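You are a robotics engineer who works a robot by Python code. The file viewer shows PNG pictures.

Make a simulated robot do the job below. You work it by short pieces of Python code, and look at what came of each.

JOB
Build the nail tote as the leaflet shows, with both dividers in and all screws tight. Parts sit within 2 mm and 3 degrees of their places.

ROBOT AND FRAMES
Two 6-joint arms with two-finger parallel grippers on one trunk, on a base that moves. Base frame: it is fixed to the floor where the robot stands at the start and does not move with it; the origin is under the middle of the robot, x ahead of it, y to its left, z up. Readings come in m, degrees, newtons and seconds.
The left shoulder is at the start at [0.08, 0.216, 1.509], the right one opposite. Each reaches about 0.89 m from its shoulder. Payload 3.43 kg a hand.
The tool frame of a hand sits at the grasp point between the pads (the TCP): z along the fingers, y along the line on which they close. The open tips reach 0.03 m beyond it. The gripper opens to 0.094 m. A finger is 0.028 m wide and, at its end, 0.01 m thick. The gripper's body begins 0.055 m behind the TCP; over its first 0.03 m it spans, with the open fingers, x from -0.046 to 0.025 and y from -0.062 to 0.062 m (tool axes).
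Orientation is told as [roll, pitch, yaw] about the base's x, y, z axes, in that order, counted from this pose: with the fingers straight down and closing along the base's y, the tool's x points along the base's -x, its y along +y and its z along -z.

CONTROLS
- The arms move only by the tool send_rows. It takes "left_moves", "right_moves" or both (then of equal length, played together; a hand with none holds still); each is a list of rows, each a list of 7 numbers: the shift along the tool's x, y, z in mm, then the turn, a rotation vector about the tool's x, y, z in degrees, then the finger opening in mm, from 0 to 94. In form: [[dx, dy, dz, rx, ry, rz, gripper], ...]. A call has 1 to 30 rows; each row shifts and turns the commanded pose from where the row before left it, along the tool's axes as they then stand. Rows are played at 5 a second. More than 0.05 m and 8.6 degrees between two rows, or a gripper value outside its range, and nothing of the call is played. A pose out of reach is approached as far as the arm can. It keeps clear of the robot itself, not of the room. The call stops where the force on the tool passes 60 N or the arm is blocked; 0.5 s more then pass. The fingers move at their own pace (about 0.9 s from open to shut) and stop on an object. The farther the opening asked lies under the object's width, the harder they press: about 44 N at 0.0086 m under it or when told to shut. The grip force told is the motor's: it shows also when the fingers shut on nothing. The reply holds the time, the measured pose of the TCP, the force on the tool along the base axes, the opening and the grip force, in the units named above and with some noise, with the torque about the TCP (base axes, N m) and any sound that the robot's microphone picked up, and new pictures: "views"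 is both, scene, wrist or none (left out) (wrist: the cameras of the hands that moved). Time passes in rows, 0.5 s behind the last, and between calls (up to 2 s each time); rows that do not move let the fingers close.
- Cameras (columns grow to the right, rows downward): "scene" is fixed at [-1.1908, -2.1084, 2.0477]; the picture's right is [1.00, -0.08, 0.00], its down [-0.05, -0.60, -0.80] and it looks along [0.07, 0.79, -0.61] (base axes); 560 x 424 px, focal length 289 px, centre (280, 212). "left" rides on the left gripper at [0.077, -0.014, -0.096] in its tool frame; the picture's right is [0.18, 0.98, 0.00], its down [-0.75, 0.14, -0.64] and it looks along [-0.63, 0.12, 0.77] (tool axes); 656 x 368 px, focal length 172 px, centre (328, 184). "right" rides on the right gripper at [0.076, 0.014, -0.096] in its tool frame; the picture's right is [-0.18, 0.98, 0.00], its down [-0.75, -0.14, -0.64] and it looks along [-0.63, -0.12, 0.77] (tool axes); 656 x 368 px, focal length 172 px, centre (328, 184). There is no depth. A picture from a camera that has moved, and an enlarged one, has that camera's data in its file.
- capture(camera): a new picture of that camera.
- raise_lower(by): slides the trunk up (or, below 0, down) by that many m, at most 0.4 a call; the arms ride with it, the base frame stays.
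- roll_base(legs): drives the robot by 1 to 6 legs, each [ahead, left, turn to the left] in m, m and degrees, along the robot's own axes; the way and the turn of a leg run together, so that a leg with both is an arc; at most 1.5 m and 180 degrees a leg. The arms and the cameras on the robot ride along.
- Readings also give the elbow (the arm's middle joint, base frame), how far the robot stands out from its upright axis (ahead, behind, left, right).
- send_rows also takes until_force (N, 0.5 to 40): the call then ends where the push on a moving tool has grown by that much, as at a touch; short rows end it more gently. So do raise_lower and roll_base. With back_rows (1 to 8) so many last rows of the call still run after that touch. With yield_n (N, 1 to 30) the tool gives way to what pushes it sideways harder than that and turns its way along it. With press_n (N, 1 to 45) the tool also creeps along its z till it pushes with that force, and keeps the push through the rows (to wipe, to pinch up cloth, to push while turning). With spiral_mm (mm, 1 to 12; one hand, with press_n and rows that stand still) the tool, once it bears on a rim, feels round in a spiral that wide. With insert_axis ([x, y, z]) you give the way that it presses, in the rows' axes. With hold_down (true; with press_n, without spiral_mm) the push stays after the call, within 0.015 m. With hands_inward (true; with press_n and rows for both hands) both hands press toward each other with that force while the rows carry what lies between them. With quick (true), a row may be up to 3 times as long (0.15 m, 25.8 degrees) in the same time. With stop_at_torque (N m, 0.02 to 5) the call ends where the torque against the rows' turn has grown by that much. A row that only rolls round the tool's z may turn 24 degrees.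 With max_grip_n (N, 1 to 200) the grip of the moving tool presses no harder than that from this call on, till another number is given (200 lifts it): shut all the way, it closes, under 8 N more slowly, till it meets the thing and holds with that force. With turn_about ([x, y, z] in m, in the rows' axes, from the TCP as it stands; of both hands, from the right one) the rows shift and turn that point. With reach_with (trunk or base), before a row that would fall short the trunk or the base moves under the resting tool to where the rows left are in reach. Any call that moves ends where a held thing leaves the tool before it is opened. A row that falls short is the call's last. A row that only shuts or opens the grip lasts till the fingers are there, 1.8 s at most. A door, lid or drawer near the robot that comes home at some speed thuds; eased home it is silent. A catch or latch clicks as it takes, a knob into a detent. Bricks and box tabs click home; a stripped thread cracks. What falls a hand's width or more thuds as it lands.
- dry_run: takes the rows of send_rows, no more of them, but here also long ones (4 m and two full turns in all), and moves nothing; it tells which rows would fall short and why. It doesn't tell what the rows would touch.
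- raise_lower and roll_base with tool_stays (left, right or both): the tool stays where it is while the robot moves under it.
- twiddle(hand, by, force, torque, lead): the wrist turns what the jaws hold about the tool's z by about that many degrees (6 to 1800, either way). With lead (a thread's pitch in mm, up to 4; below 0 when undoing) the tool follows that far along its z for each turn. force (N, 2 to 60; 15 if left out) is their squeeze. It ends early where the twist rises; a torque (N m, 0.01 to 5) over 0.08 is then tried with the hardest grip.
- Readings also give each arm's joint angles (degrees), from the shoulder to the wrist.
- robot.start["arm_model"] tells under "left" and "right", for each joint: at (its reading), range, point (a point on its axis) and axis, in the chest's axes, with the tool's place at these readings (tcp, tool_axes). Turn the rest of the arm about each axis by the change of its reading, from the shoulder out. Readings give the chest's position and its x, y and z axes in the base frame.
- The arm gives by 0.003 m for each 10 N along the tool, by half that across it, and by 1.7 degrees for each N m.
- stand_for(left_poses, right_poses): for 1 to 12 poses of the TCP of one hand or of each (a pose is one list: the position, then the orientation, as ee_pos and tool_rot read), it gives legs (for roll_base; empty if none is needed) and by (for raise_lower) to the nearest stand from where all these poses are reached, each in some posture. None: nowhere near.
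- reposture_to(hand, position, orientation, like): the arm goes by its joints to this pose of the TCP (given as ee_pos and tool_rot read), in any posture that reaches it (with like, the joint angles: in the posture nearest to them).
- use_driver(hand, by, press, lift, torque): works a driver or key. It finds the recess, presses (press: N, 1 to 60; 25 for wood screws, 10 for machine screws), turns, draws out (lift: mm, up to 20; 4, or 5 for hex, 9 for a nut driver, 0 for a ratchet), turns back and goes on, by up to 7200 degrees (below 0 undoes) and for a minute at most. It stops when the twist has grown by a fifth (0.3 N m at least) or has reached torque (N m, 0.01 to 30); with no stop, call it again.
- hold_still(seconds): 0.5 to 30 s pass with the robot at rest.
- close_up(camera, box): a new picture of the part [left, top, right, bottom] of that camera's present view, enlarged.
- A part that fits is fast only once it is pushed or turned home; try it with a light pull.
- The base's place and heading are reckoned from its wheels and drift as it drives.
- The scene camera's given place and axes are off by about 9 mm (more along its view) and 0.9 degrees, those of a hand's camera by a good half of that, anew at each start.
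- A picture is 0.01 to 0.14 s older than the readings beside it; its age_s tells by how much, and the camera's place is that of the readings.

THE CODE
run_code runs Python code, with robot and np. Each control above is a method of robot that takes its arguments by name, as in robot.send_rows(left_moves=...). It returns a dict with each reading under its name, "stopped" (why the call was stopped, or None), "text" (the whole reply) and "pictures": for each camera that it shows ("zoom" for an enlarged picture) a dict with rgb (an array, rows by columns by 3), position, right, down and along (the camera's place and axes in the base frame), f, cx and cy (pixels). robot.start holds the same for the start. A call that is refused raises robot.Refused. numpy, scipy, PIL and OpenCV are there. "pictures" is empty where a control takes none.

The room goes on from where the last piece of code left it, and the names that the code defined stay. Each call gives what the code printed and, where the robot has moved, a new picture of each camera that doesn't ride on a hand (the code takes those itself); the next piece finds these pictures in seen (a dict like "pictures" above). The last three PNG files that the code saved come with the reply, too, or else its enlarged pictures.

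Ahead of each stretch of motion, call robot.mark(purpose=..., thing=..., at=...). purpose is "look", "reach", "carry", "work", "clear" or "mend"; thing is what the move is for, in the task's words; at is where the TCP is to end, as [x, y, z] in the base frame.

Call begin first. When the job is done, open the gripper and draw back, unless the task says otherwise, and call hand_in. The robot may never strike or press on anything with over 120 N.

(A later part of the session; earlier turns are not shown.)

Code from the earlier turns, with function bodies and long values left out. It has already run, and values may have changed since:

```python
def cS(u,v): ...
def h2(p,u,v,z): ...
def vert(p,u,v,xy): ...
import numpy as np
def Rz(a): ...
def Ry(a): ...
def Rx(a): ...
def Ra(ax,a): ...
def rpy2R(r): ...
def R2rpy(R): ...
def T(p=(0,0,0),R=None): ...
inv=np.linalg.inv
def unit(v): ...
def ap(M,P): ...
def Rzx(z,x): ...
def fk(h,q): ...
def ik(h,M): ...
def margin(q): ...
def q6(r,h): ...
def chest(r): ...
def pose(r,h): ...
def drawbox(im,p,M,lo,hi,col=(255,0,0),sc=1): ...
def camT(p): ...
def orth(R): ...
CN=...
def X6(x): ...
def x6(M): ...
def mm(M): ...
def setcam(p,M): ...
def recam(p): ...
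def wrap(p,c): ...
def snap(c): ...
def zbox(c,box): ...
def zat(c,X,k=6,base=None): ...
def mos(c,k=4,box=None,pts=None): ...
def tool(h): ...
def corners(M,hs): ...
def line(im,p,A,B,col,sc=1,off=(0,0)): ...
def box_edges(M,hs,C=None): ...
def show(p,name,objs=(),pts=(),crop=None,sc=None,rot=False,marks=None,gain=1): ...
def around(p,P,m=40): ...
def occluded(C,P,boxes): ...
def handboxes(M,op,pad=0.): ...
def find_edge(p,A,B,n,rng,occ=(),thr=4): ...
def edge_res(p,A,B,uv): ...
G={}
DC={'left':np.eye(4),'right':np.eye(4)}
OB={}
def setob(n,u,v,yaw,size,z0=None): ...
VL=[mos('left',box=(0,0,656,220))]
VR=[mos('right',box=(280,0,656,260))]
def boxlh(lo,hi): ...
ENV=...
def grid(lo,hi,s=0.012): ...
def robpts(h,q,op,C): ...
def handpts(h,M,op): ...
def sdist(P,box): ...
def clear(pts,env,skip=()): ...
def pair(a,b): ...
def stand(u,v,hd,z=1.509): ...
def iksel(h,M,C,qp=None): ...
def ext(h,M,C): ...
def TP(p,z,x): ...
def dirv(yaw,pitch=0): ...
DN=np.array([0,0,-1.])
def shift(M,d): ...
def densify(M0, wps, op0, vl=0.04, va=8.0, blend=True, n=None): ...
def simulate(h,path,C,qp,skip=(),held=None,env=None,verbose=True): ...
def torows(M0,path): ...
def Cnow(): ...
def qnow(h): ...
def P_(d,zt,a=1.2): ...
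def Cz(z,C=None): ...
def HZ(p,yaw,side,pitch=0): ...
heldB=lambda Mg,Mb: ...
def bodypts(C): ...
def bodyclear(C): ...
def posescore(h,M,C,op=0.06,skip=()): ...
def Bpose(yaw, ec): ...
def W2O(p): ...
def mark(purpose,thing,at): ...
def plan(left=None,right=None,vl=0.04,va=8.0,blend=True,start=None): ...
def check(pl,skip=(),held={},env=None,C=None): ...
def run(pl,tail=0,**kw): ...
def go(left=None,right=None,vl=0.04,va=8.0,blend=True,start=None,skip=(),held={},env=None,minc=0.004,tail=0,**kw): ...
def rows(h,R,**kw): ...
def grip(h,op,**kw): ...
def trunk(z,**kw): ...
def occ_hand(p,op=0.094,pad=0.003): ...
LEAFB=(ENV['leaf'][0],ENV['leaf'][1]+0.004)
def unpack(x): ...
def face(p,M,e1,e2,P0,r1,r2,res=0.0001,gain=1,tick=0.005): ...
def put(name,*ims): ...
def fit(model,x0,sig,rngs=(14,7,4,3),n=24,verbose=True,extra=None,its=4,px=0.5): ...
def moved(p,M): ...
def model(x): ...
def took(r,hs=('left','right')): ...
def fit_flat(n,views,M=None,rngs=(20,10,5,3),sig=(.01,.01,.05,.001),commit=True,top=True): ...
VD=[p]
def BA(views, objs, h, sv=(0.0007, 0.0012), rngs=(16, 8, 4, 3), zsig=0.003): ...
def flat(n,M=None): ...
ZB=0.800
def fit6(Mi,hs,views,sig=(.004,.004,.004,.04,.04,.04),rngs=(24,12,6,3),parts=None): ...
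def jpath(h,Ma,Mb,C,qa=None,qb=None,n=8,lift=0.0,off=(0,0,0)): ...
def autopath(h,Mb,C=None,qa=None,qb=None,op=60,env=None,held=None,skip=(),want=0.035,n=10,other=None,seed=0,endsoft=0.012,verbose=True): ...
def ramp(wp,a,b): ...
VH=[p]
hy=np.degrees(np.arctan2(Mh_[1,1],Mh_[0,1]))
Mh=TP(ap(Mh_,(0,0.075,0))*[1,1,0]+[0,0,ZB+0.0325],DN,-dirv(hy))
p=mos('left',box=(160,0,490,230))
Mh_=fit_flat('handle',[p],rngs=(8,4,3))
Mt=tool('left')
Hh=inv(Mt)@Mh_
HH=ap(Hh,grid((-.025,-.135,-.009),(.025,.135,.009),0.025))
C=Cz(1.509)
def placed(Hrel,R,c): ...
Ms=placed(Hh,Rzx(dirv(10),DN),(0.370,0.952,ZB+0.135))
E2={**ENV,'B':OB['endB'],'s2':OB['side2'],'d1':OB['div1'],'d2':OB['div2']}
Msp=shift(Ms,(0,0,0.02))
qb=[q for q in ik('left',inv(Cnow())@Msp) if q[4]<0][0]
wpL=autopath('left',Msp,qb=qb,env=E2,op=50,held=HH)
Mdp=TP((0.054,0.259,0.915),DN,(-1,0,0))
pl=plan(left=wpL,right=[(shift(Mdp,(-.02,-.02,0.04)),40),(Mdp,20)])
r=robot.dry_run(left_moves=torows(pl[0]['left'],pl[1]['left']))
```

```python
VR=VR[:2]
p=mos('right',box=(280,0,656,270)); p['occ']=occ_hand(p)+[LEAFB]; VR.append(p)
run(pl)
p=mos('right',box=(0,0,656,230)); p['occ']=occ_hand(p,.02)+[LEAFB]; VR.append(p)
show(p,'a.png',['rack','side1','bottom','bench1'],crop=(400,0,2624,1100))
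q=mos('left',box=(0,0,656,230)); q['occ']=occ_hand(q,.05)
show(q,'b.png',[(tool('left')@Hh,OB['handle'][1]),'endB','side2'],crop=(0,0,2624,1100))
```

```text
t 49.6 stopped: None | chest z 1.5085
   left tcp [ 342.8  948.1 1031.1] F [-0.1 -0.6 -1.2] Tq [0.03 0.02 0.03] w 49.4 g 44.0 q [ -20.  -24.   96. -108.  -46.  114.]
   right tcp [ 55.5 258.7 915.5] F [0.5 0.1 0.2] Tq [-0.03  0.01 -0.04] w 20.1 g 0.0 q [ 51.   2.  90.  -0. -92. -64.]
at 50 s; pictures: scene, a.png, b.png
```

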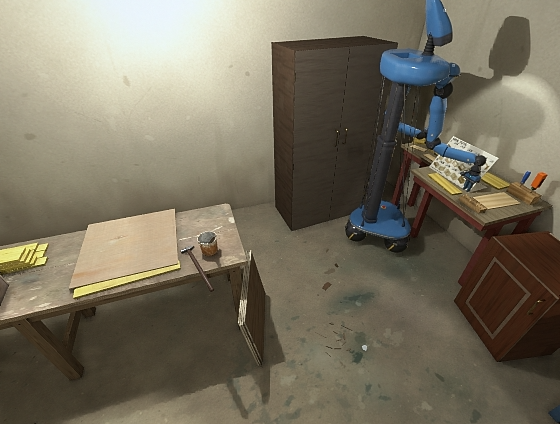

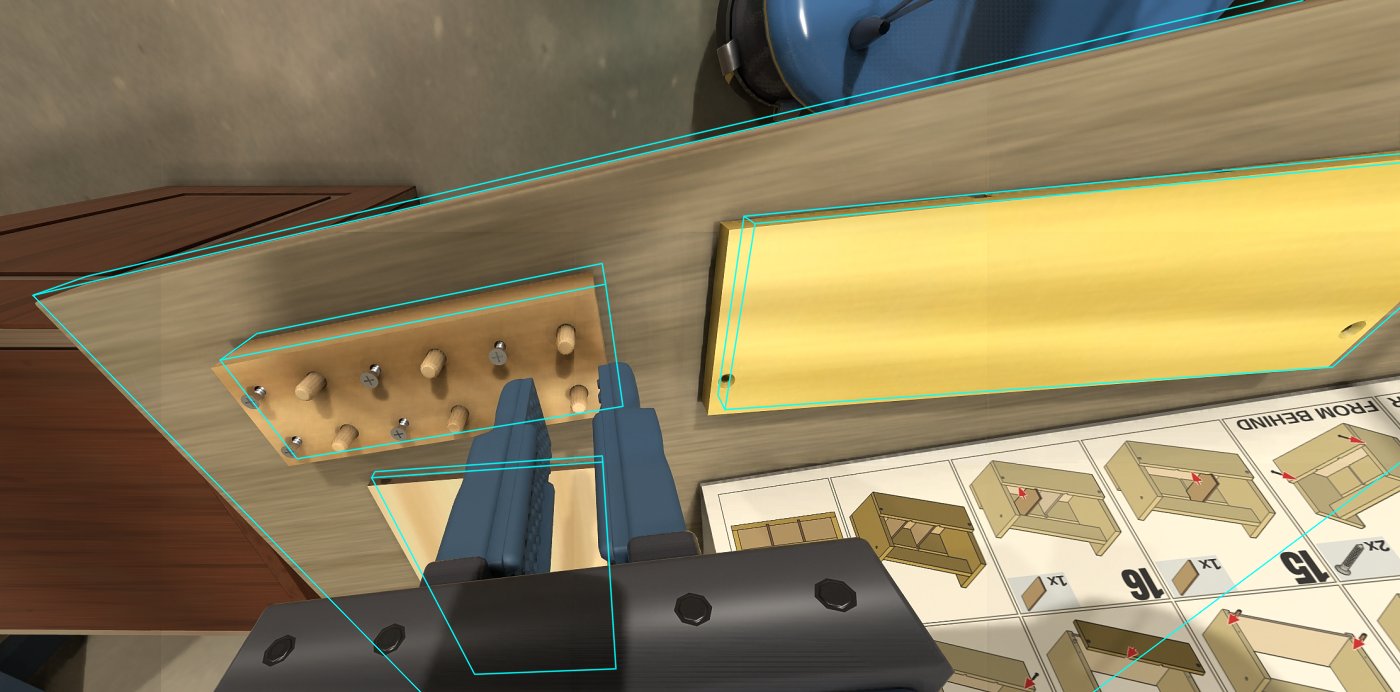

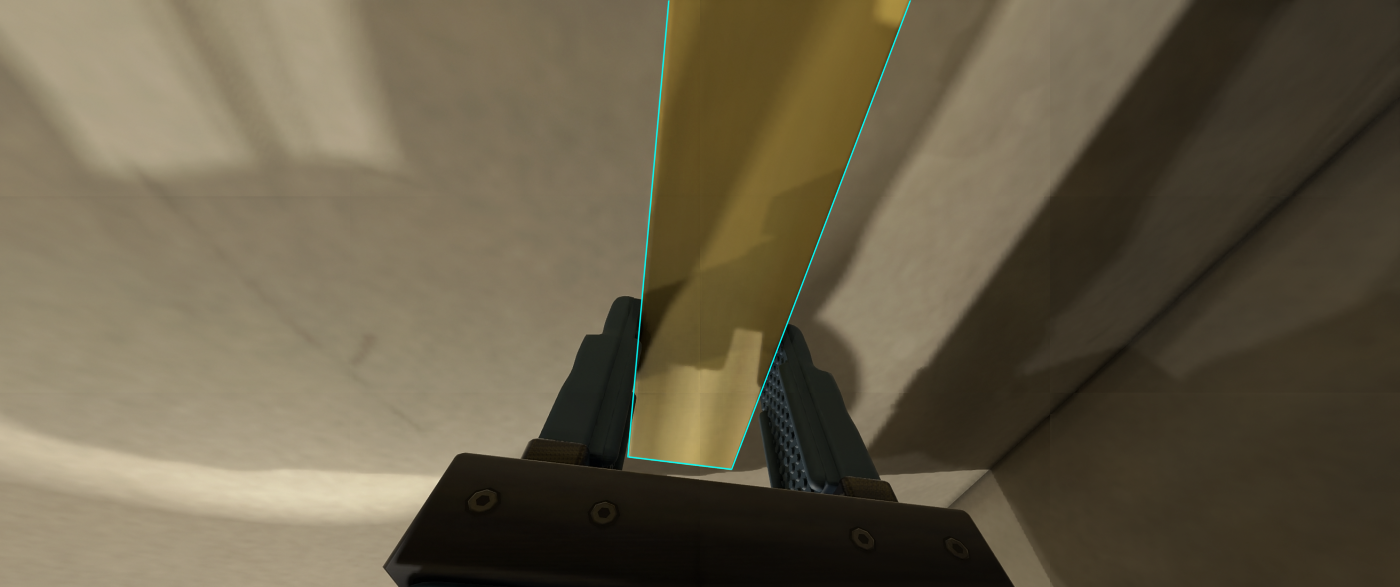

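```python
def finger_edges(op,cy,x0=0.014,z0=0.030,dy=0.001):
    E=[]
    for s in(1,-1):
        y=s*(op/2+dy)
        if (y-cy)*s>0.012:
            E+=[((x0,y,0.010),(x0,y,0.028)),((-x0+.002,y,z0),(x0-.002,y,z0)),((-x0,y,0.010),(-x0,y,0.028))]
    return [(np.array(a),np.array(b)) for a,b in E]
# finger shape from the calibrated left camera
def toolview(p,h,d=None): return moved(p,CN[h]@(DC[h] if d is None else d))
LV=[(VL[0],.0943),(VL[2],.0943),(VH[0],.0659),(VD[2],.0439)]
def model(x): return [(toolview(p,'left',DC['left']@X6(x[3:9])),a,b,()) for p,op in LV for a,b in finger_edges(op,-.016,.014+x[0],.03+x[1],.001+x[2])]
xf,sd=fit(model,np.zeros(9),[.0004,.0004,.0005]+[.001]*3+[.0007]*3,rngs=(6,4,3),n=60); print(xf*1000,sd*1000)
FG=(.014+xf[0],.03+xf[1],.001+xf[2]); print('left DC by fingers',mm(DC['left']@X6(xf[3:9])))
DCL2=DC['left']@X6(xf[3:9])
RV=[(VR[0],.094),(VR[2],.094),(VR[3],.0201)]
def model(x): return [(toolview(p,'right',X6(x)),a,b,()) for p,op in RV for a,b in finger_edges(op,.014,*FG)]
xr,sd=fit(model,np.zeros(6),[.004]*3+[.007]*3,rngs=(16,8,4,3),n=60); print(mm(X6(xr)),sd*1000)
q=toolview(VR[0],'right',X6(xr)); show(q,'a.png',handboxes(np.eye(4),.094)[1:3],crop=(800,450,1900,1000),marks=G['marks'][id(q)])
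```

```text
fit n 212 median px 0.20 inliers 0.93
[-0.0138  0.0928 -0.0034 -0.2452  0.4598 -0.3712 -0.2287  0.8296  1.0201] [0.0267 0.3719 0.0412 0.0948 0.2572 0.314  0.6787 0.5998 0.4097]
left DC by fingers [-2.33 -0.6  -1.07 -0.1   0.23 -0.03]
fit n 170 median px 0.21 inliers 0.98
[ 0.67 -1.35 -1.88  0.36 -0.17  0.07] [0.164  0.4331 0.0534 3.0872 1.0575 0.6376]
at 50 s; pictures: a.png
```

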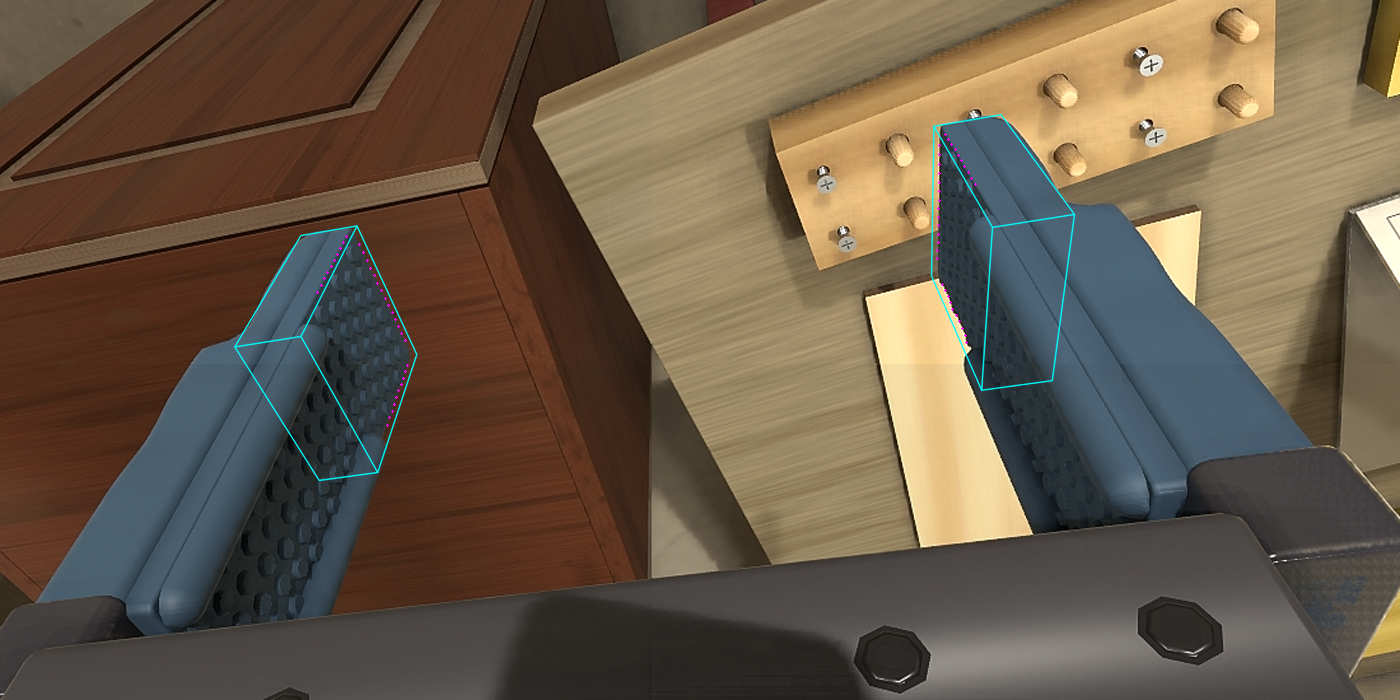

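```python
DC['left']=DCL2; DC['right']=X6(xr); FG=(.014,.030,.001)
for p in VR: recam(p); p['occ']=occ_hand(p,.094 if p is not VR[3] else .02)+[LEAFB]
views=[VR[0],VR[1],VR[2],VR[3]]
o0={'side1':(T((0.092,0.474,ZB+.0075),Rz(-6)),np.array([.045,.15,.0075])),'rack':(T((0.071,0.182,ZB+.015),Rz(0)),np.array([.03,.09,.015])),'bottom':(T((0.286,0.168,ZB+.003),Rz(-5.7)),np.array([.1395,.0745,.003]))}
for n in o0: OB[n]=o0[n]; fit_flat(n,[VR[3]],rngs=(24,12,6),sig=(.005,.005,.02,.0005))
o0={n:OB[n] for n in o0}; on=list(o0)
EL={(i,n):[e for e in box_edges(*o0[n],p['position']) if e[0][2]>0 or e[1][2]>0] for i,p in enumerate(views) for n in on}
def obs_(x):
    o={}
    for j,n in enumerate(on):
        a=x[6+6*j:12+6*j]; M,hs=o0[n]; hs=hs+a[3:]; o[n]=(T(np.r_[M[:2,3]+a[:2],ZB+hs[2]],Rz(np.degrees(a[2]))@M[:3,:3]),hs)
    return o
def model(x):
    d=X6(x[:6]); o=obs_(x); E=[]
    for i,p in enumerate(views):
        q=moved(p,p['WO']@camT(p['raw'])@X6(x[24+6*i:30+6*i])@d)
        for n,(M,hs) in o.items(): E+=[(q,ap(M,np.sign(a)*hs),ap(M,np.sign(b)*hs),p['occ']) for a,b in EL[i,n]]
    for p,op in RV:
        q=p.setdefault('_t',{k:p[k] for k in('rgb','f','cx','cy')}); setcam(q,CN['right']@d)
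        E+=[(q,a,b,()) for a,b in finger_edges(op,.014,*FG)]*3
    return E
sig=[.004]*3+[.007]*3+[.004,.004,.02,1e-4,1e-4,1e-4]+[.004,.004,.02,.002,.002,.002]+[.004,.004,.02,1e-4,.001,1e-4]+([.0007]*3+[.0012]*3)*4
x0=np.zeros(len(sig)); x0[:6]=xr
xx,sd=fit(model,x0,sig,rngs=(12,6,4,3)); print(mm(X6(xx[:6])),np.round(sd[:6]*np.r_[[1000]*3,[57.3]*3],2))
for i in range(4): print(mm(X6(xx[24+6*i:30+6*i])))
o=obs_(xx)
for n in o: print(n,mm(o[n][0]),o[n][1]*2000)
DC['right']=X6(xx[:6]); OB.update(o); model(xx)
Mr_,hr=OB['rack']
put('a.png',face(views[3]['_q'],Mr_,(0,-1,0),(1,0,0),(0,0,hr[2]),(-.1,.1),(-.036,.05),res=0.00015,tick=0.01),face(views[0]['_q'],Mr_,(0,-1,0),(1,0,0),(0,0,hr[2]),(-.1,.1),(-.036,.05),res=0.00015,tick=0.01))
```

```text
fit n 80 median px 0.16 inliers 0.97
side1 [ 86.19 473.32 808.98   0.     0.    -5.55] moved [-5.81 -0.68  0.45  1.48] sd [0.03 0.04 0.01 0.05]
fit n 72 median px 0.13 inliers 1.00
rack [ 66.24 181.21 815.89   0.     0.    -0.07] moved [-4.76 -0.79 -0.07  0.89] sd [0.03 0.04 0.02 0.06]
fit n 18 median px 0.07 inliers 0.94
bottom [282.52 168.14 802.97   0.     0.    -4.92] moved [-3.48  0.14  0.78 -0.03] sd [0.39 0.45 0.09 0.5 ]
fit n 797 median px 0.05 inliers 0.98
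[ 1.19 -1.01 -1.89  0.5  -0.36  0.01] [0.1  0.14 0.04 0.05 0.04 0.03]
[-0.21 -0.23  0.71  0.01 -0.06 -0.04]
[-0.6   0.62  0.39 -0.04 -0.06 -0.  ]
[ 0.29  0.04  0.75 -0.02 -0.11 -0.02]
[ 0.77 -0.88 -0.89  0.03  0.02 -0.03]
side1 [ 85.21 474.51 807.6    0.     0.    -5.56] [ 90.0586 300.0956  15.1999]
rack [ 64.9  181.81 815.52   0.     0.    -0.1 ] [ 60.0505 180.1956  31.0453]
bottom [281.08 168.82 802.94   0.     0.    -4.8 ] [279.0019 148.9306   5.8811]
at 50 s; pictures: a.png
```

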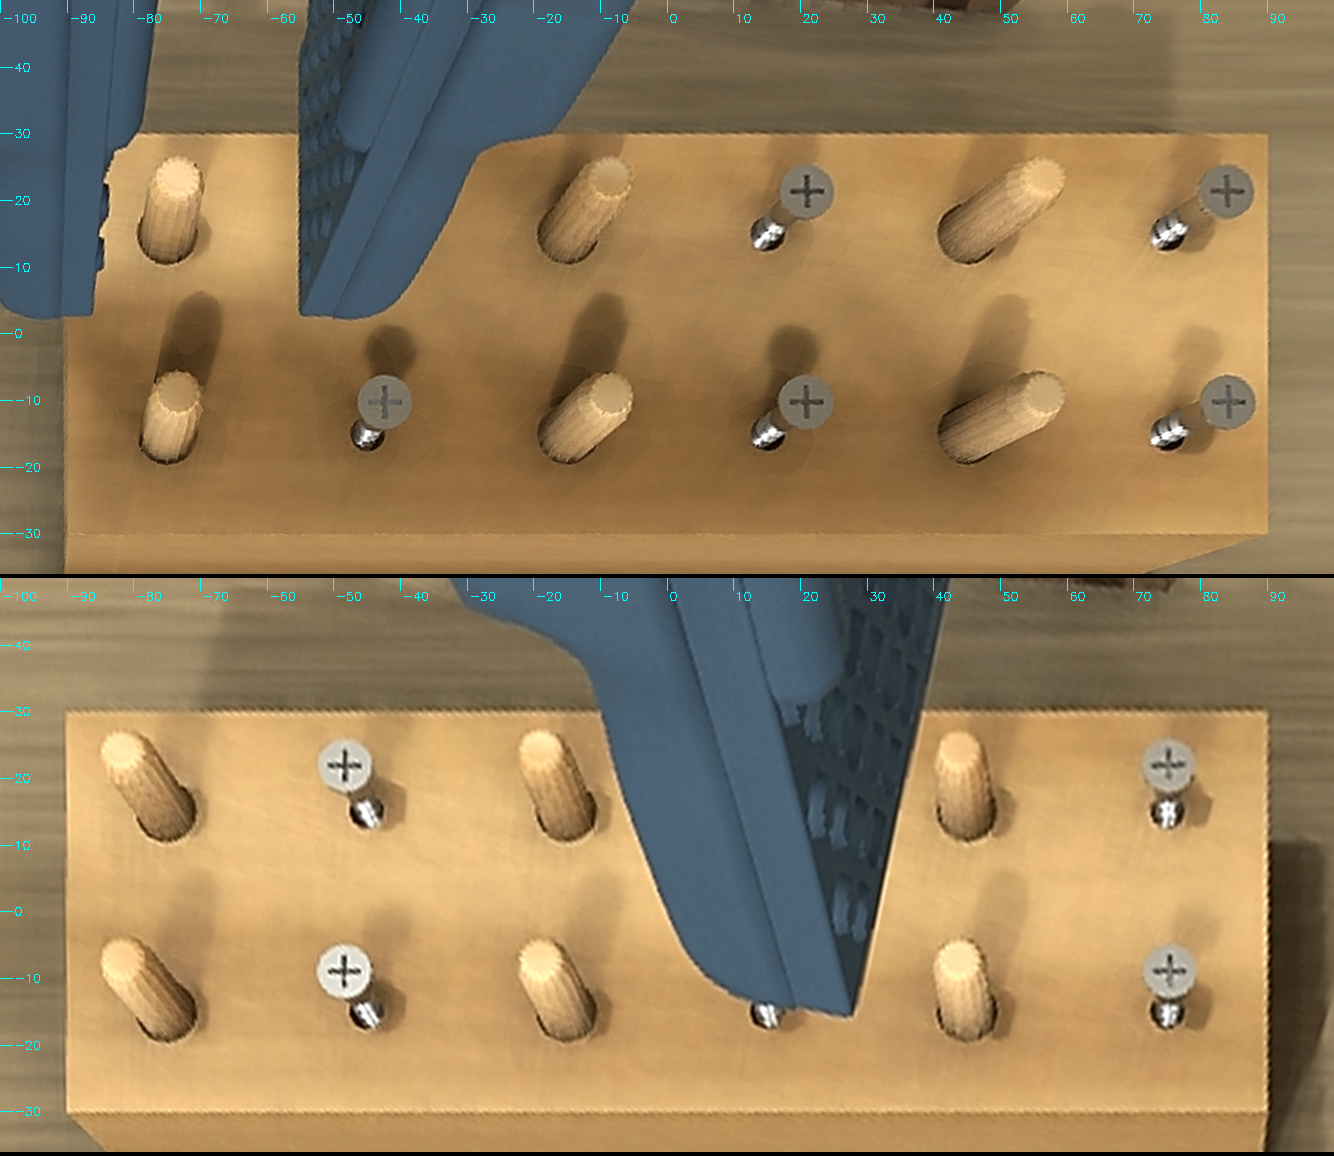

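```python
for p in VR: recam(p)
Mr_,hr=OB['rack']
def top_h(q,hole,seen):
    c=ap(inv(Mr_),q['position'])-[0,0,hr[2]]; return c[2]*np.linalg.norm(np.array(seen)-hole)/np.linalg.norm(np.array(seen)-c[:2])
q=views[3]['_q']; print('dowel',top_h(q,np.array([.015,-.045]),(.0235,-.0566)),'screw',top_h(q,np.array([.015,-.075]),(.0214,-.084)))
q=views[0]['_q']; print('dowel',top_h(q,np.array([.015,.075]),(.0242,.0817)),'screw',top_h(q,np.array([.015,.045]),(.0219,.0483)))
Mrv=fit_flat('rack',[VR[3]],rngs=(6,3),commit=False)
top=ap(Mrv,(-.015,.075,hr[2]+0.014)); Mgd=TP(top+[0,0,0.030-0.0095],DN,(-1,0,0)); print(top)
mark('reach','dowel',Mgd)
go(left=[shift(Ms,(0,0,0.0005))],right=[(shift(Mgd,(0,0,0.018)),18),(Mgd,18)],vl=0.018,skip=[('fing','rack')])
z=zat('right',top,4); show(z,'a.png',pts=[top,ap(tool('right'),(0,0,0.0205))])
```

```text
dowel 0.013907567019998844 screw 0.009580887288981935
dowel 0.013781281386251376 screw 0.010012864263790378
fit n 72 median px 0.09 inliers 1.00
rack [ 65.96 180.92 815.59   0.     0.    -0.11] moved [ 1.06 -0.89 -0.02  0.07] sd [0.04 0.05 0.02 0.07]
[0.0511 0.2559 0.8451]
left 4 rows; margin 42.8 (0, array([ -20.,  -23.,   95., -108.,  -45.,  115.])) max step 2 ext 0.531 clear (0.1028, ('cam', 'b2'), 3) end q [ -20.  -22.   91. -111.  -46.  120.]
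right 4 rows; margin 24.8 (0, array([ 51.,   2.,  88.,  -0., -90., -64.])) max step 4 ext 0.572 clear (0.0356, ('fing', 'b1'), 3) end q [ 52.   3.  79.   0. -82. -65.]
   arms apart (0.3152, ('upper', 'upper'), 0)
t 50.9 stopped: None | chest z 1.5086
   left tcp [ 346.   947.8 1011.2] F [ 0.1 -1.5  1.7] Tq [-0.02  0.01 -0.01] w 49.4 g 43.8 q [ -20.  -22.   91. -111.  -46.  119.]
   right tcp [ 49.2 256.6 866.9] F [0.3 0.1 0.6] Tq [ 0.06 -0.01 -0.01] w 18.1 g 0.1 q [ 52.   3.  80.   0. -83. -65.]
at 51 s; pictures: scene, a.png
```

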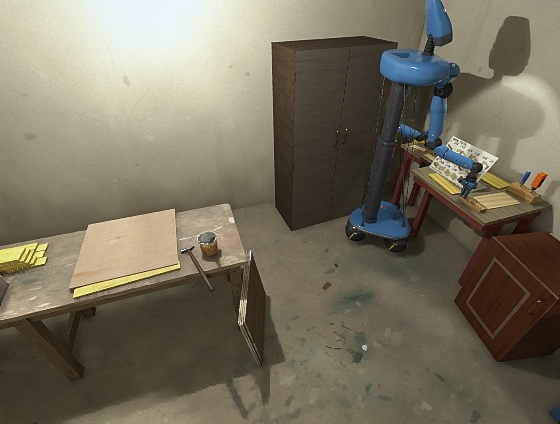

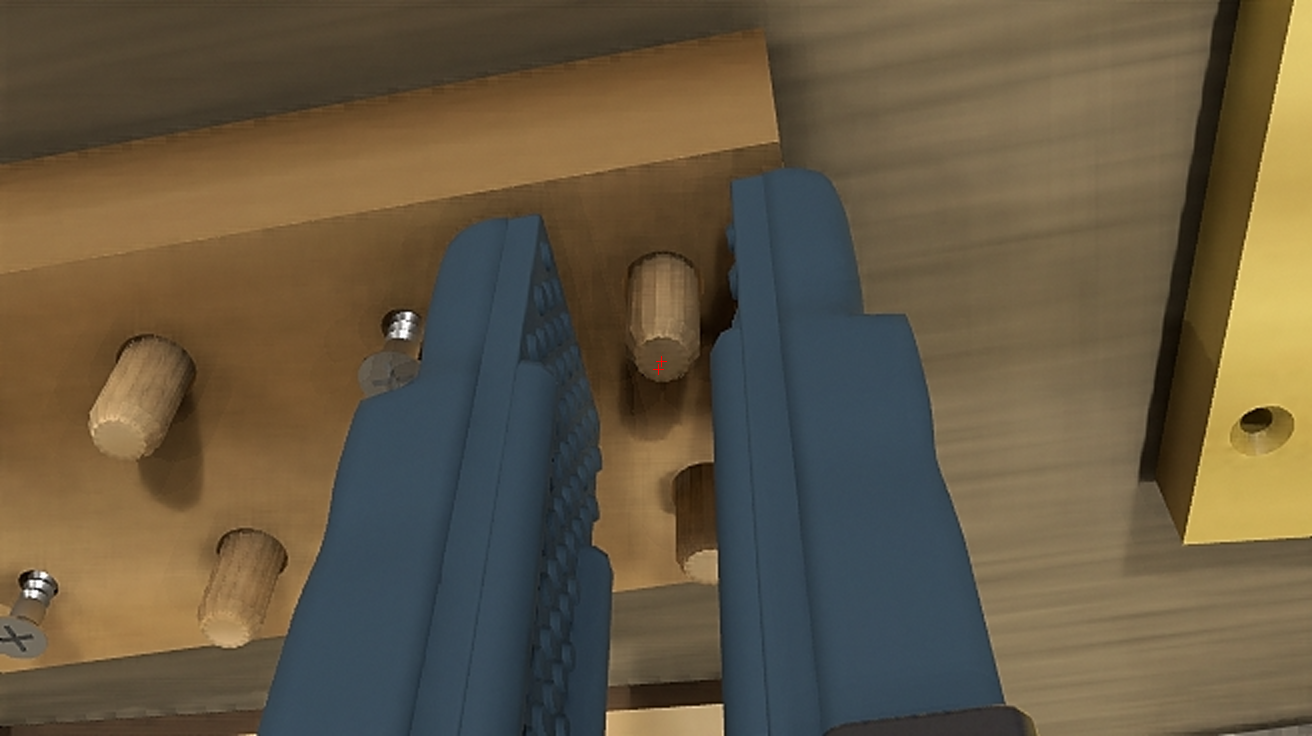

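```python
p=mos('right',box=(160,0,490,180)); p['occ']=occ_hand(p,.018)
Mrv=fit_flat('rack',[p],rngs=(8,4,3),commit=False); print('dowel top in tool',ap(inv(tool('right')),ap(Mrv,(-.015,.075,hr[2]+0.014)))*1000)
grip('right',0)
mark('carry','dowel',(0.37,0.965,1.10))
rows('right',[[0,0,-8,0,0,0,0],[0,0,-12,0,0,0,0],[0,0,-20,0,0,0,0]])
Mt=tool('right'); z=zat('right',ap(Mt,(0,0,0.035)),6); show(z,'a.png',pts=[ap(Mt,(0,0,0.0205)),ap(Mt,(0,0,0.0505))])
```

```text
fit n 56 median px 0.13 inliers 0.96
rack [ 64.55 181.55 815.79   0.     0.    -0.11] moved [-0.35 -0.26 -0.02  0.26] sd [0.04 0.05 0.03 0.05]
dowel top in tool [-0.4115 -0.0336 21.5443]
t 51.7 stopped: None | chest z 1.5085
   right tcp [ 49.3 256.5 866.6] F [ 0.4  0.  -1.1] Tq [ 0.02  0.01 -0.03] w 6.2 g 43.7 q [ 52.   3.  80.   0. -83. -65.]
   > left_mean force: [0.31, -0.31, 2.51]
   > right_mean force: [-0.2, 0.05, 0.12]
t 52.9 stopped: None | chest z 1.5085
   right tcp [ 48.2 256.8 906.4] F [ 0.8 -0.1 -0.6] Tq [-0.02  0.   -0.01] w 6.2 g 44.1 q [ 53.   2.  88.   0. -90. -65.]
at 53 s; pictures: scene, a.png
```

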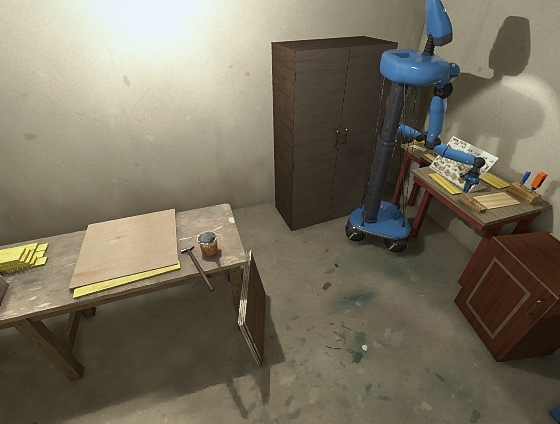

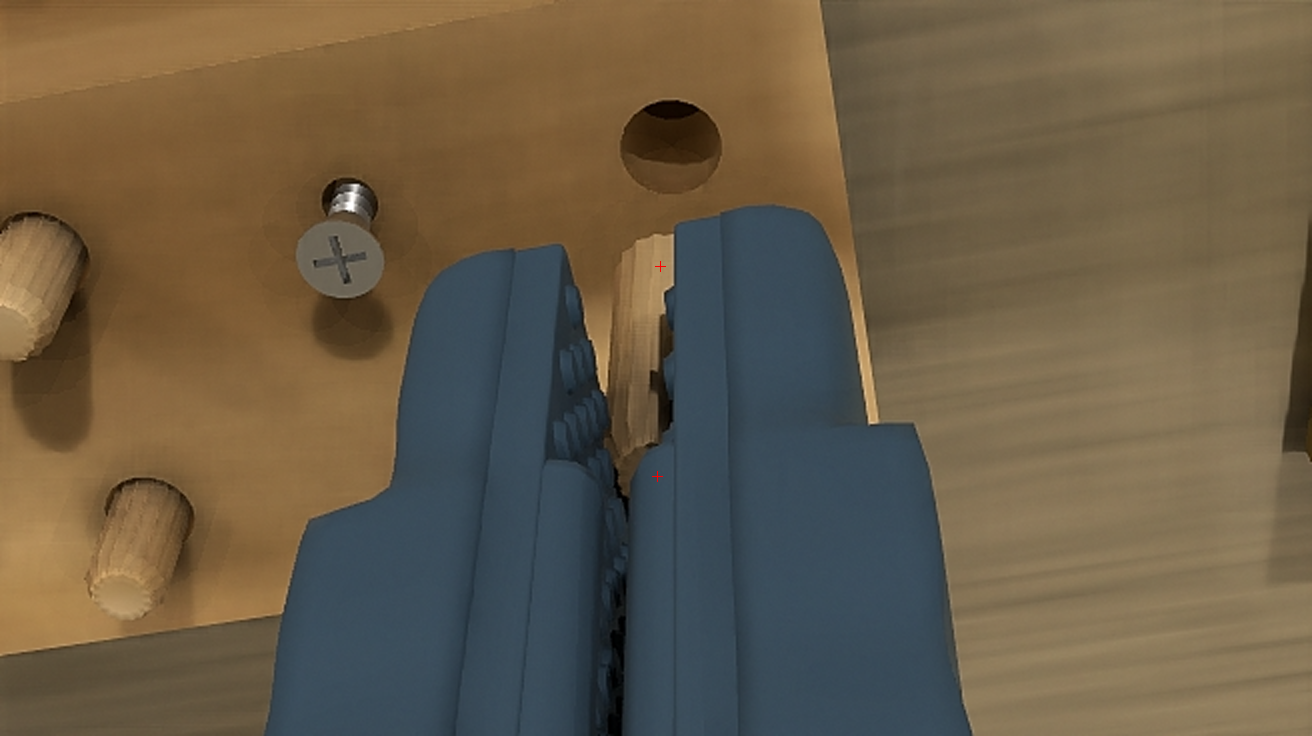

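```python
OB['handle']=(tool('left')@Hh,OB['handle'][1]); MH=OB['handle'][0]
hole=ap(MH,(-0.013,0.135,0)); print(hole)
Mi=TP(hole+[0,0,0.0515+0.013],DN,dirv(190))
HD=grid((-.004,-.004,.02),(.004,.004,.052),.02)
def otherpts(h):
    P=robpts(h,qnow(h),G['r'][h+'_grip_width'],Cnow()); return {k:(Q[::max(1,len(Q)//14)],r+(0.01 if r==0 else 0)) for k,(Q,r) in P.items()}
E3={**ENV,'h':OB['handle']}
wp=autopath('right',Mi,env=E3,op=8,held=HD,other=otherpts('left'),n=14,endsoft=0.02)
mark('carry','dowel',Mi)
pl=plan(right=wp,vl=0.046); check(pl,held={'right':HD},env=E3)
print(robot.dry_run(right_moves=torows(pl[0]['right'],pl[1]['right'])[:30])['text'])
print([np.round(M[:3,3],2).tolist() for M,_ in pl[1]['right'][::3]])
```

```text
[0.3677 0.9654 1.07  ]
autopath cost 1.219 [  3.  -1.  32.  -8. -11.  -7.   5.  -1.   2.   4.   0.  -1.] ends 0.004 0.013
right 25 rows; margin 4.2 (15, array([ -18.,   31.,   95.,  -11., -111.,   -8.])) max step 5 ext 0.629 clear (0.0125, ('held', 'h'), 24) end q [ -51.   47.   59.   -0. -106.   28.]
   arms apart (0.0576, ('fing', 'held'), 24)
every row is in reach
[[0.06, 0.25, 0.92], [0.15, 0.24, 1.02], [0.25, 0.27, 1.11], [0.34, 0.36, 1.16], [0.41, 0.47, 1.18], [0.45, 0.6, 1.19], [0.45, 0.74, 1.18], [0.42, 0.87, 1.15], [0.37, 0.97, 1.13]]
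at 53 s; pictures: scene
```

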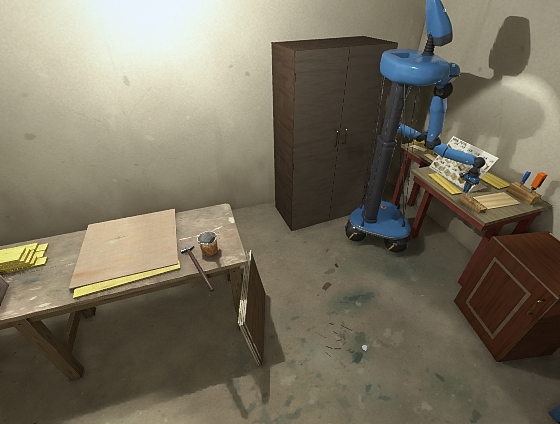

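```python
run(pl)
Mt=tool('right'); z=zat('right',ap(Mt,(0,0,0.06)),4); z['occ']=occ_hand(z,.006,0.001)
show(z,'a.png',['handle'],pts=[ap(Mt,(0,0,0.0515)),hole])
q=zat('left',ap(Mt,(0,0,0.06)),4); show(q,'b.png',['handle'],pts=[ap(Mt,(0,0,0.0515))])
```

```text
t 58.5 stopped: None | chest z 1.5085
   right tcp [ 369.7  964.9 1136.3] F [-0.6 -0.1  0.2] Tq [0.   0.01 0.02] w 6.2 g 43.6 q [ -51.   47.   59.    0. -106.   29.]
at 59 s; pictures: scene, a.png, b.png
```

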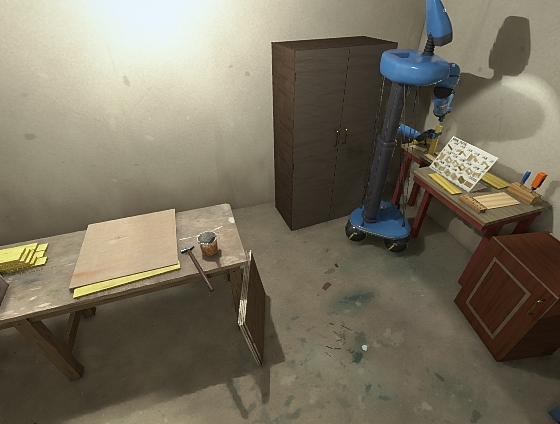

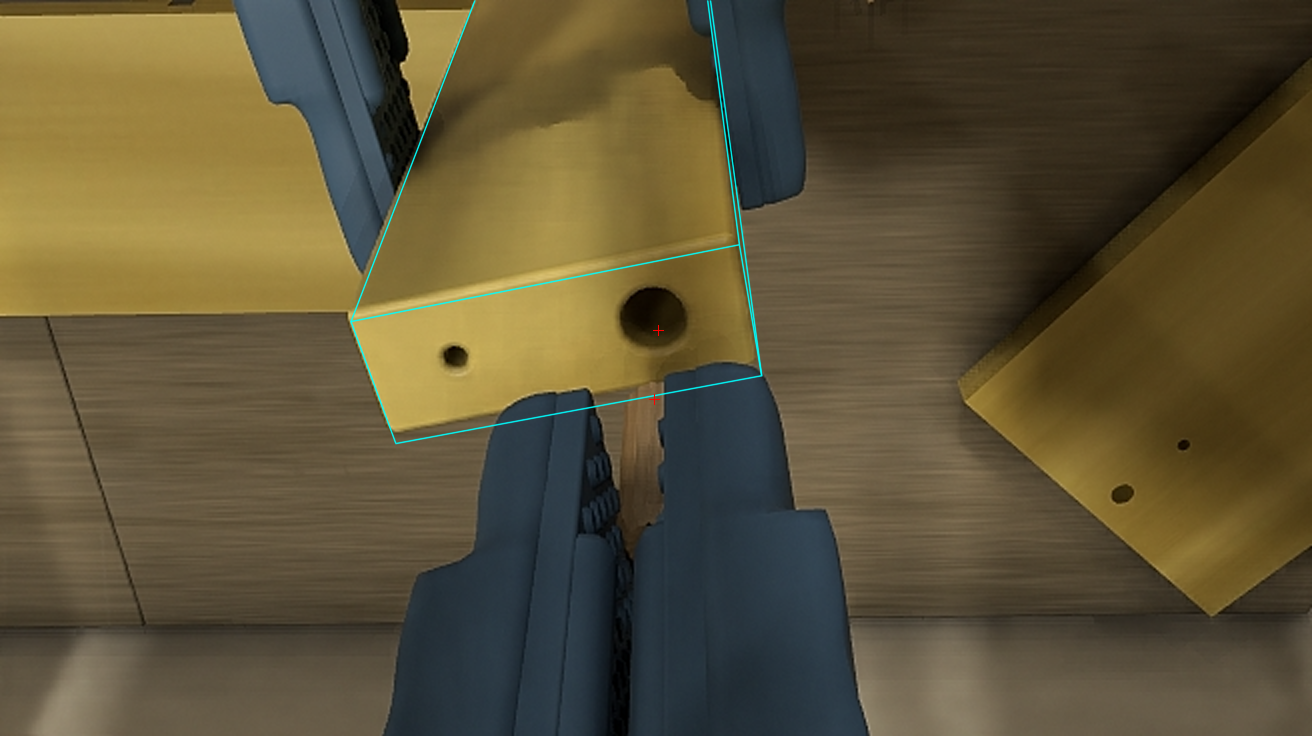

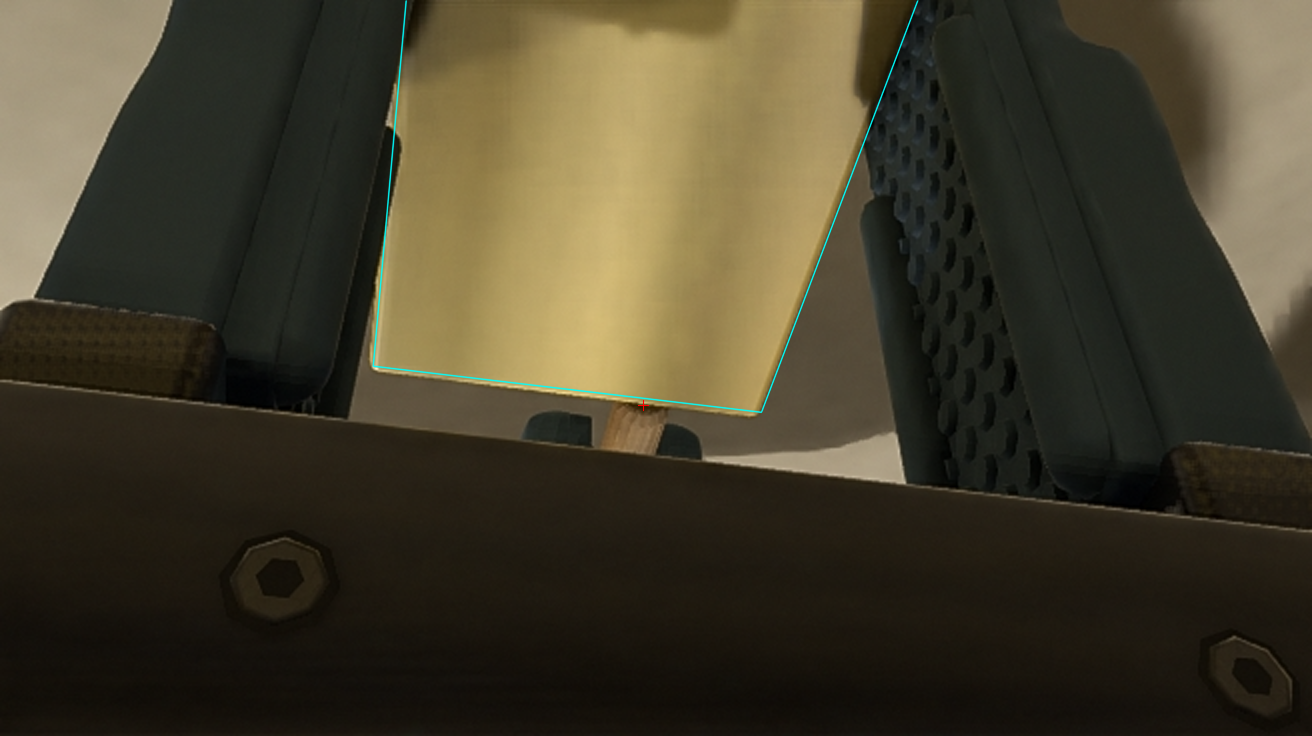

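```python
def circ(M,c,e1,e2,r,n=14):
    a=np.linspace(0,2*np.pi,n+1); rr=r*(1+(np.pi/n)**2/3)
    P=ap(M,np.array(c)+rr*(np.cos(a)[:,None]*np.array(e1)+np.sin(a)[:,None]*np.array(e2))); return list(zip(P[:-1],P[1:]))
def fit_handle_end(z,MH,sgn=1,rngs=(14,8,4,3),tilt=0.004):
    hs=OB['handle'][1]; el=box_edges(MH,hs,z['position'])
    def model(x):
        M=MH@T((0,sgn*.135,0))@X6(x[:6])@T((0,-sgn*.135,0)); h2=hs+[0,0,x[6]]
        E=[(z,ap(M,np.sign(a)*h2*[1,0,1]+[0,max(a[1]*sgn,0.05)*sgn,0]),ap(M,np.sign(b)*h2*[1,0,1]+[0,max(b[1]*sgn,0.05)*sgn,0]),z['occ']) for a,b in el if a[1]*sgn>0 or b[1]*sgn>0]
        E+=[(z,a,b,z['occ']) for a,b in circ(M,(-.013,sgn*.135,0),(1,0,0),(0,0,1),.004+x[7])+circ(M,(.013,sgn*.135,0),(1,0,0),(0,0,1),.0015+x[8],8)]
        return E
    x,sd=fit(model,np.zeros(9),[.003,.001,.003,tilt,.02,tilt,.0005,.0003,.0003],rngs,n=80); print(np.round(x*1000,2),np.round(sd*1000,2))
    return MH@T((0,sgn*.135,0))@X6(x[:6])@T((0,-sgn*.135,0))
M2=fit_handle_end(z,shift(MH,(-0.002,0,0)))
h2_=ap(M2,(-.013,.135,0)); print('hole in tool',ap(inv(Mt),h2_)*1000,'axis',Mt[:3,:3].T@M2[:3,1])
show(z,'a.png',[(M2,OB['handle'][1])],pts=[h2_],marks=G['marks'][id(z)],crop=(120,80,450,260),sc=4)
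z6=zat('right',ap(Mt,(0,0,0.05)),6); show(z6,'b.png',pts=[ap(Mt,(0,0,0.0515)),ap(Mt,(0.003,0,0.0515)),ap(Mt,(0,-.004,0.05)),ap(Mt,(0,-.004,0.035)),h2_],crop=(230,90,430,300),sc=4,gain=1.4)
```

```text
fit n 371 median px 0.39 inliers 0.88
[ 0.74 -0.62 -0.55  9.32  5.22 -3.58 -0.2   0.19 -0.01] [0.02 0.12 0.06 1.21 1.01 0.68 0.02 0.02 0.03]
hole in tool [ 3.3122  0.2922 66.8957] axis [ 0.0106  0.0053 -0.9999]
at 59 s; pictures: a.png, b.png
```

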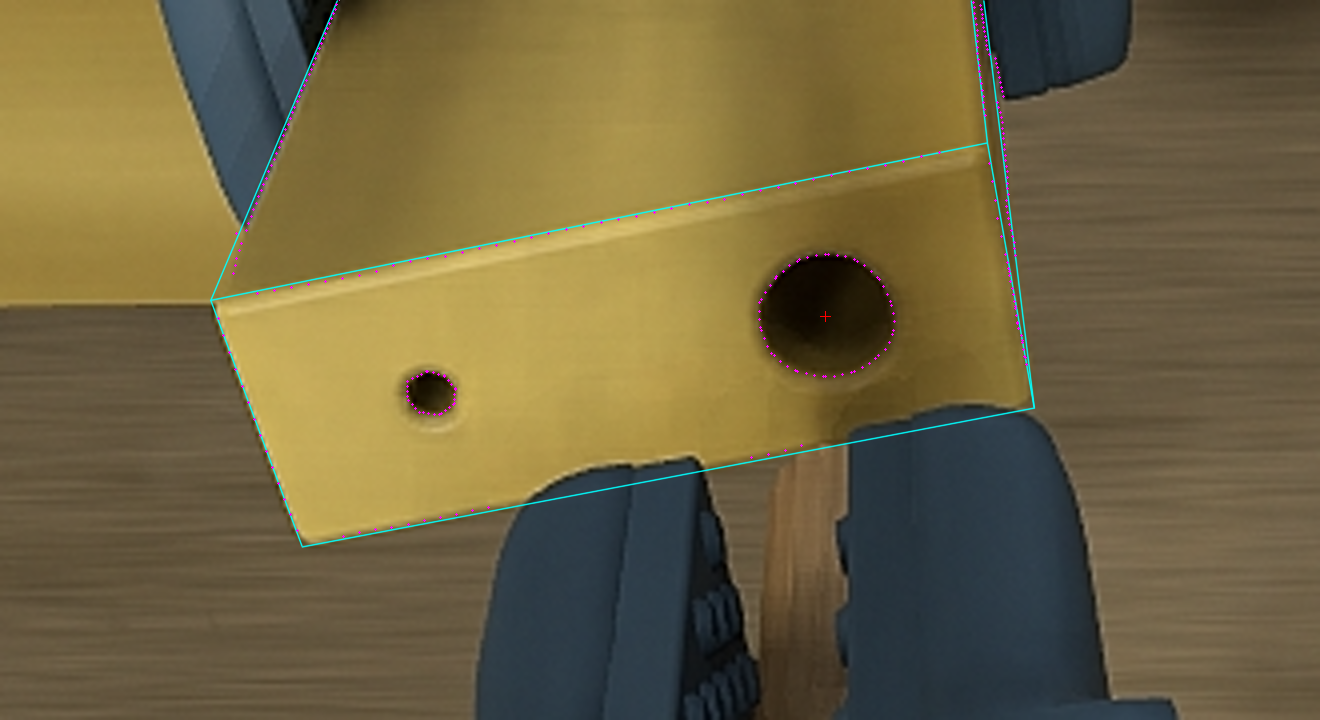

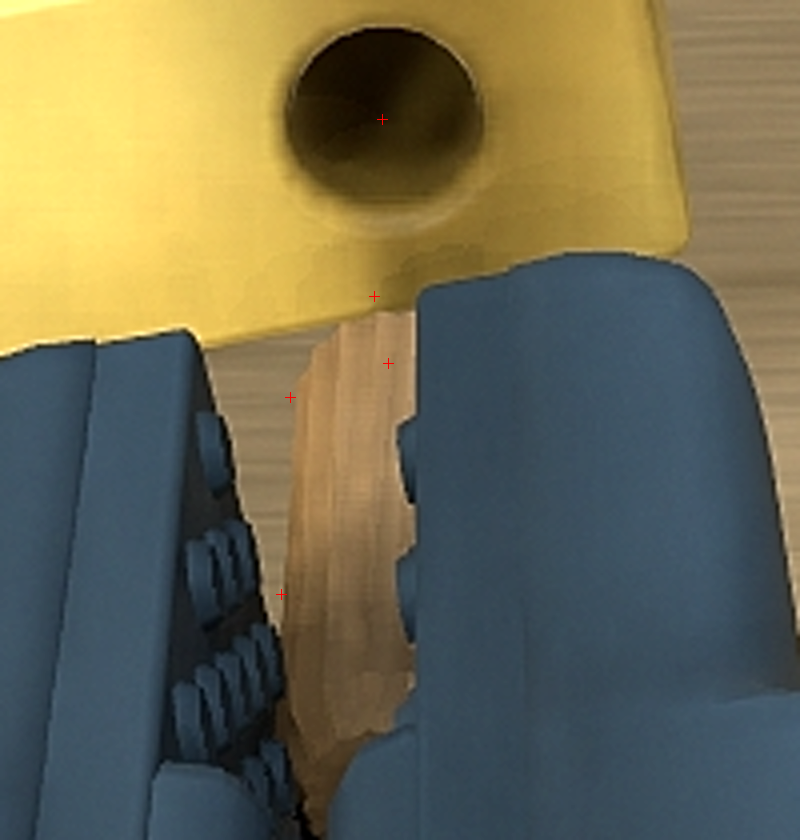

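```python
mark('work','dowel',hole+[0,0,0.031])
rows('right',[[3.6,0.2,7,0,0,0,0],[0,0,6,0,0,0,0]])
Mt=tool('right'); z=zat('right',ap(Mt,(0,0,0.05)),4); z['occ']=occ_hand(z,.006,0.001)+[(Mt@T((0,0,.04)),np.array([.0045,.0045,.012]))]
M3=fit_handle_end(z,M2,rngs=(8,4,3)); h3=ap(M3,(-.013,.135,0)); print('hole in tool',ap(inv(Mt),h3)*1000)
z6=zat('right',ap(Mt,(0,0,0.05)),6); show(z6,'b.png',pts=[ap(Mt,(0,0,0.0515)),h3],crop=(230,90,430,300),sc=4,gain=1.4)
```

```text
t 59.3 stopped: None | chest z 1.5085
   right tcp [ 365.6  964.5 1122.8] F [0.7 0.2 0.1] Tq [-0.01  0.01  0.03] w 6.2 g 44.4 q [ -51.   46.   58.    0. -104.   29.]
fit n 281 median px 0.45 inliers 0.79
[ -0.33  -0.67   0.07   1.81 -37.37   4.18  -0.23   0.     0.01] [0.04 0.14 0.08 1.36 1.61 0.82 0.04 0.3  0.03]
hole in tool [-1.1437  0.4864 54.066 ]
at 59 s; pictures: scene, b.png
```

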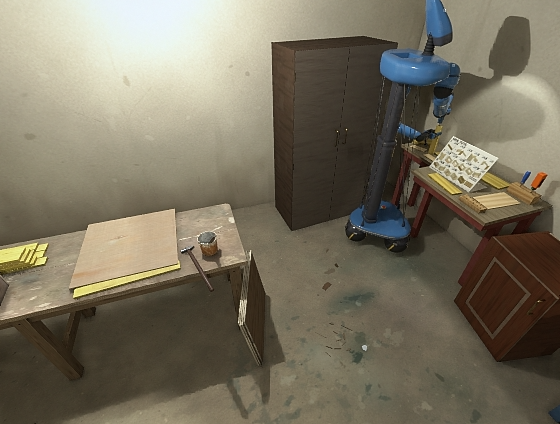

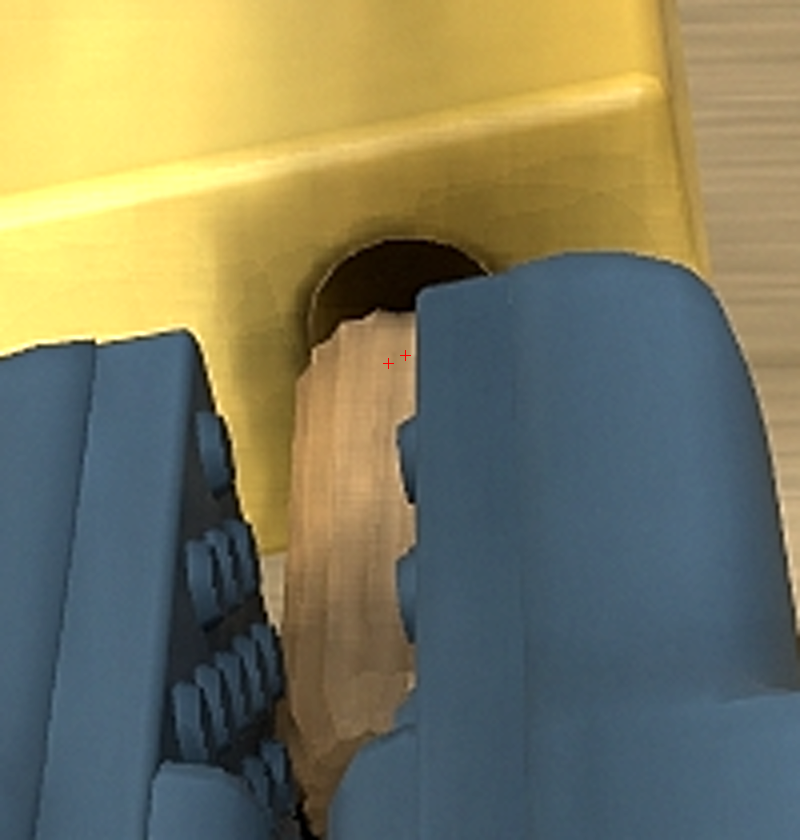

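```python
rows('right',[[0.3,0.2,1.5,0,0,0,0]])
r=rows('right',[[0,0,0,0,0,0,0]]*3,press_n=30,spiral_mm=2)
print('left force',G['WO'][:3,:3]@r['left_force'])
Mt=tool('right'); z=zat('right',ap(Mt,(0,0,0.03)),4); show(z,'a.png',gain=1.3)
```

```text
t 59.8 stopped: None | chest z 1.5085
   right tcp [ 367.   963.7 1120.6] F [-0.1  0.7  0.3] Tq [ 0.06 -0.01 -0.03] w 6.2 g 43.8 q [ -51.   46.   58.    0. -104.   29.]
t 67.0 stopped: stopped in row 3 (right hand): it sank and bears again, or is held from two sides; the commanded pose is now the measured one | chest z 1.5082
   right tcp [ 367.1  965.9 1100.1] F [-0.7 -0.4  3.3] Tq [-0.06  0.01 -0.03] w 6.2 g 44.1 q [ -51.   46.   55.   -0. -101.   29.]
   > left_mean force: [1.96, 0.5, -1.5]
   > right_mean force: [-0.99, -0.41, 15.12]
   > the right tool went since the first touch: [0.0001, 0.0011, -0.0169]
   > stopped in row 3 (right hand): it sank and bears again, or is held from two sides; the commanded pose is now the measured one
left force [1.3345 0.9323 0.4   ]
at 67 s; pictures: scene, a.png
```

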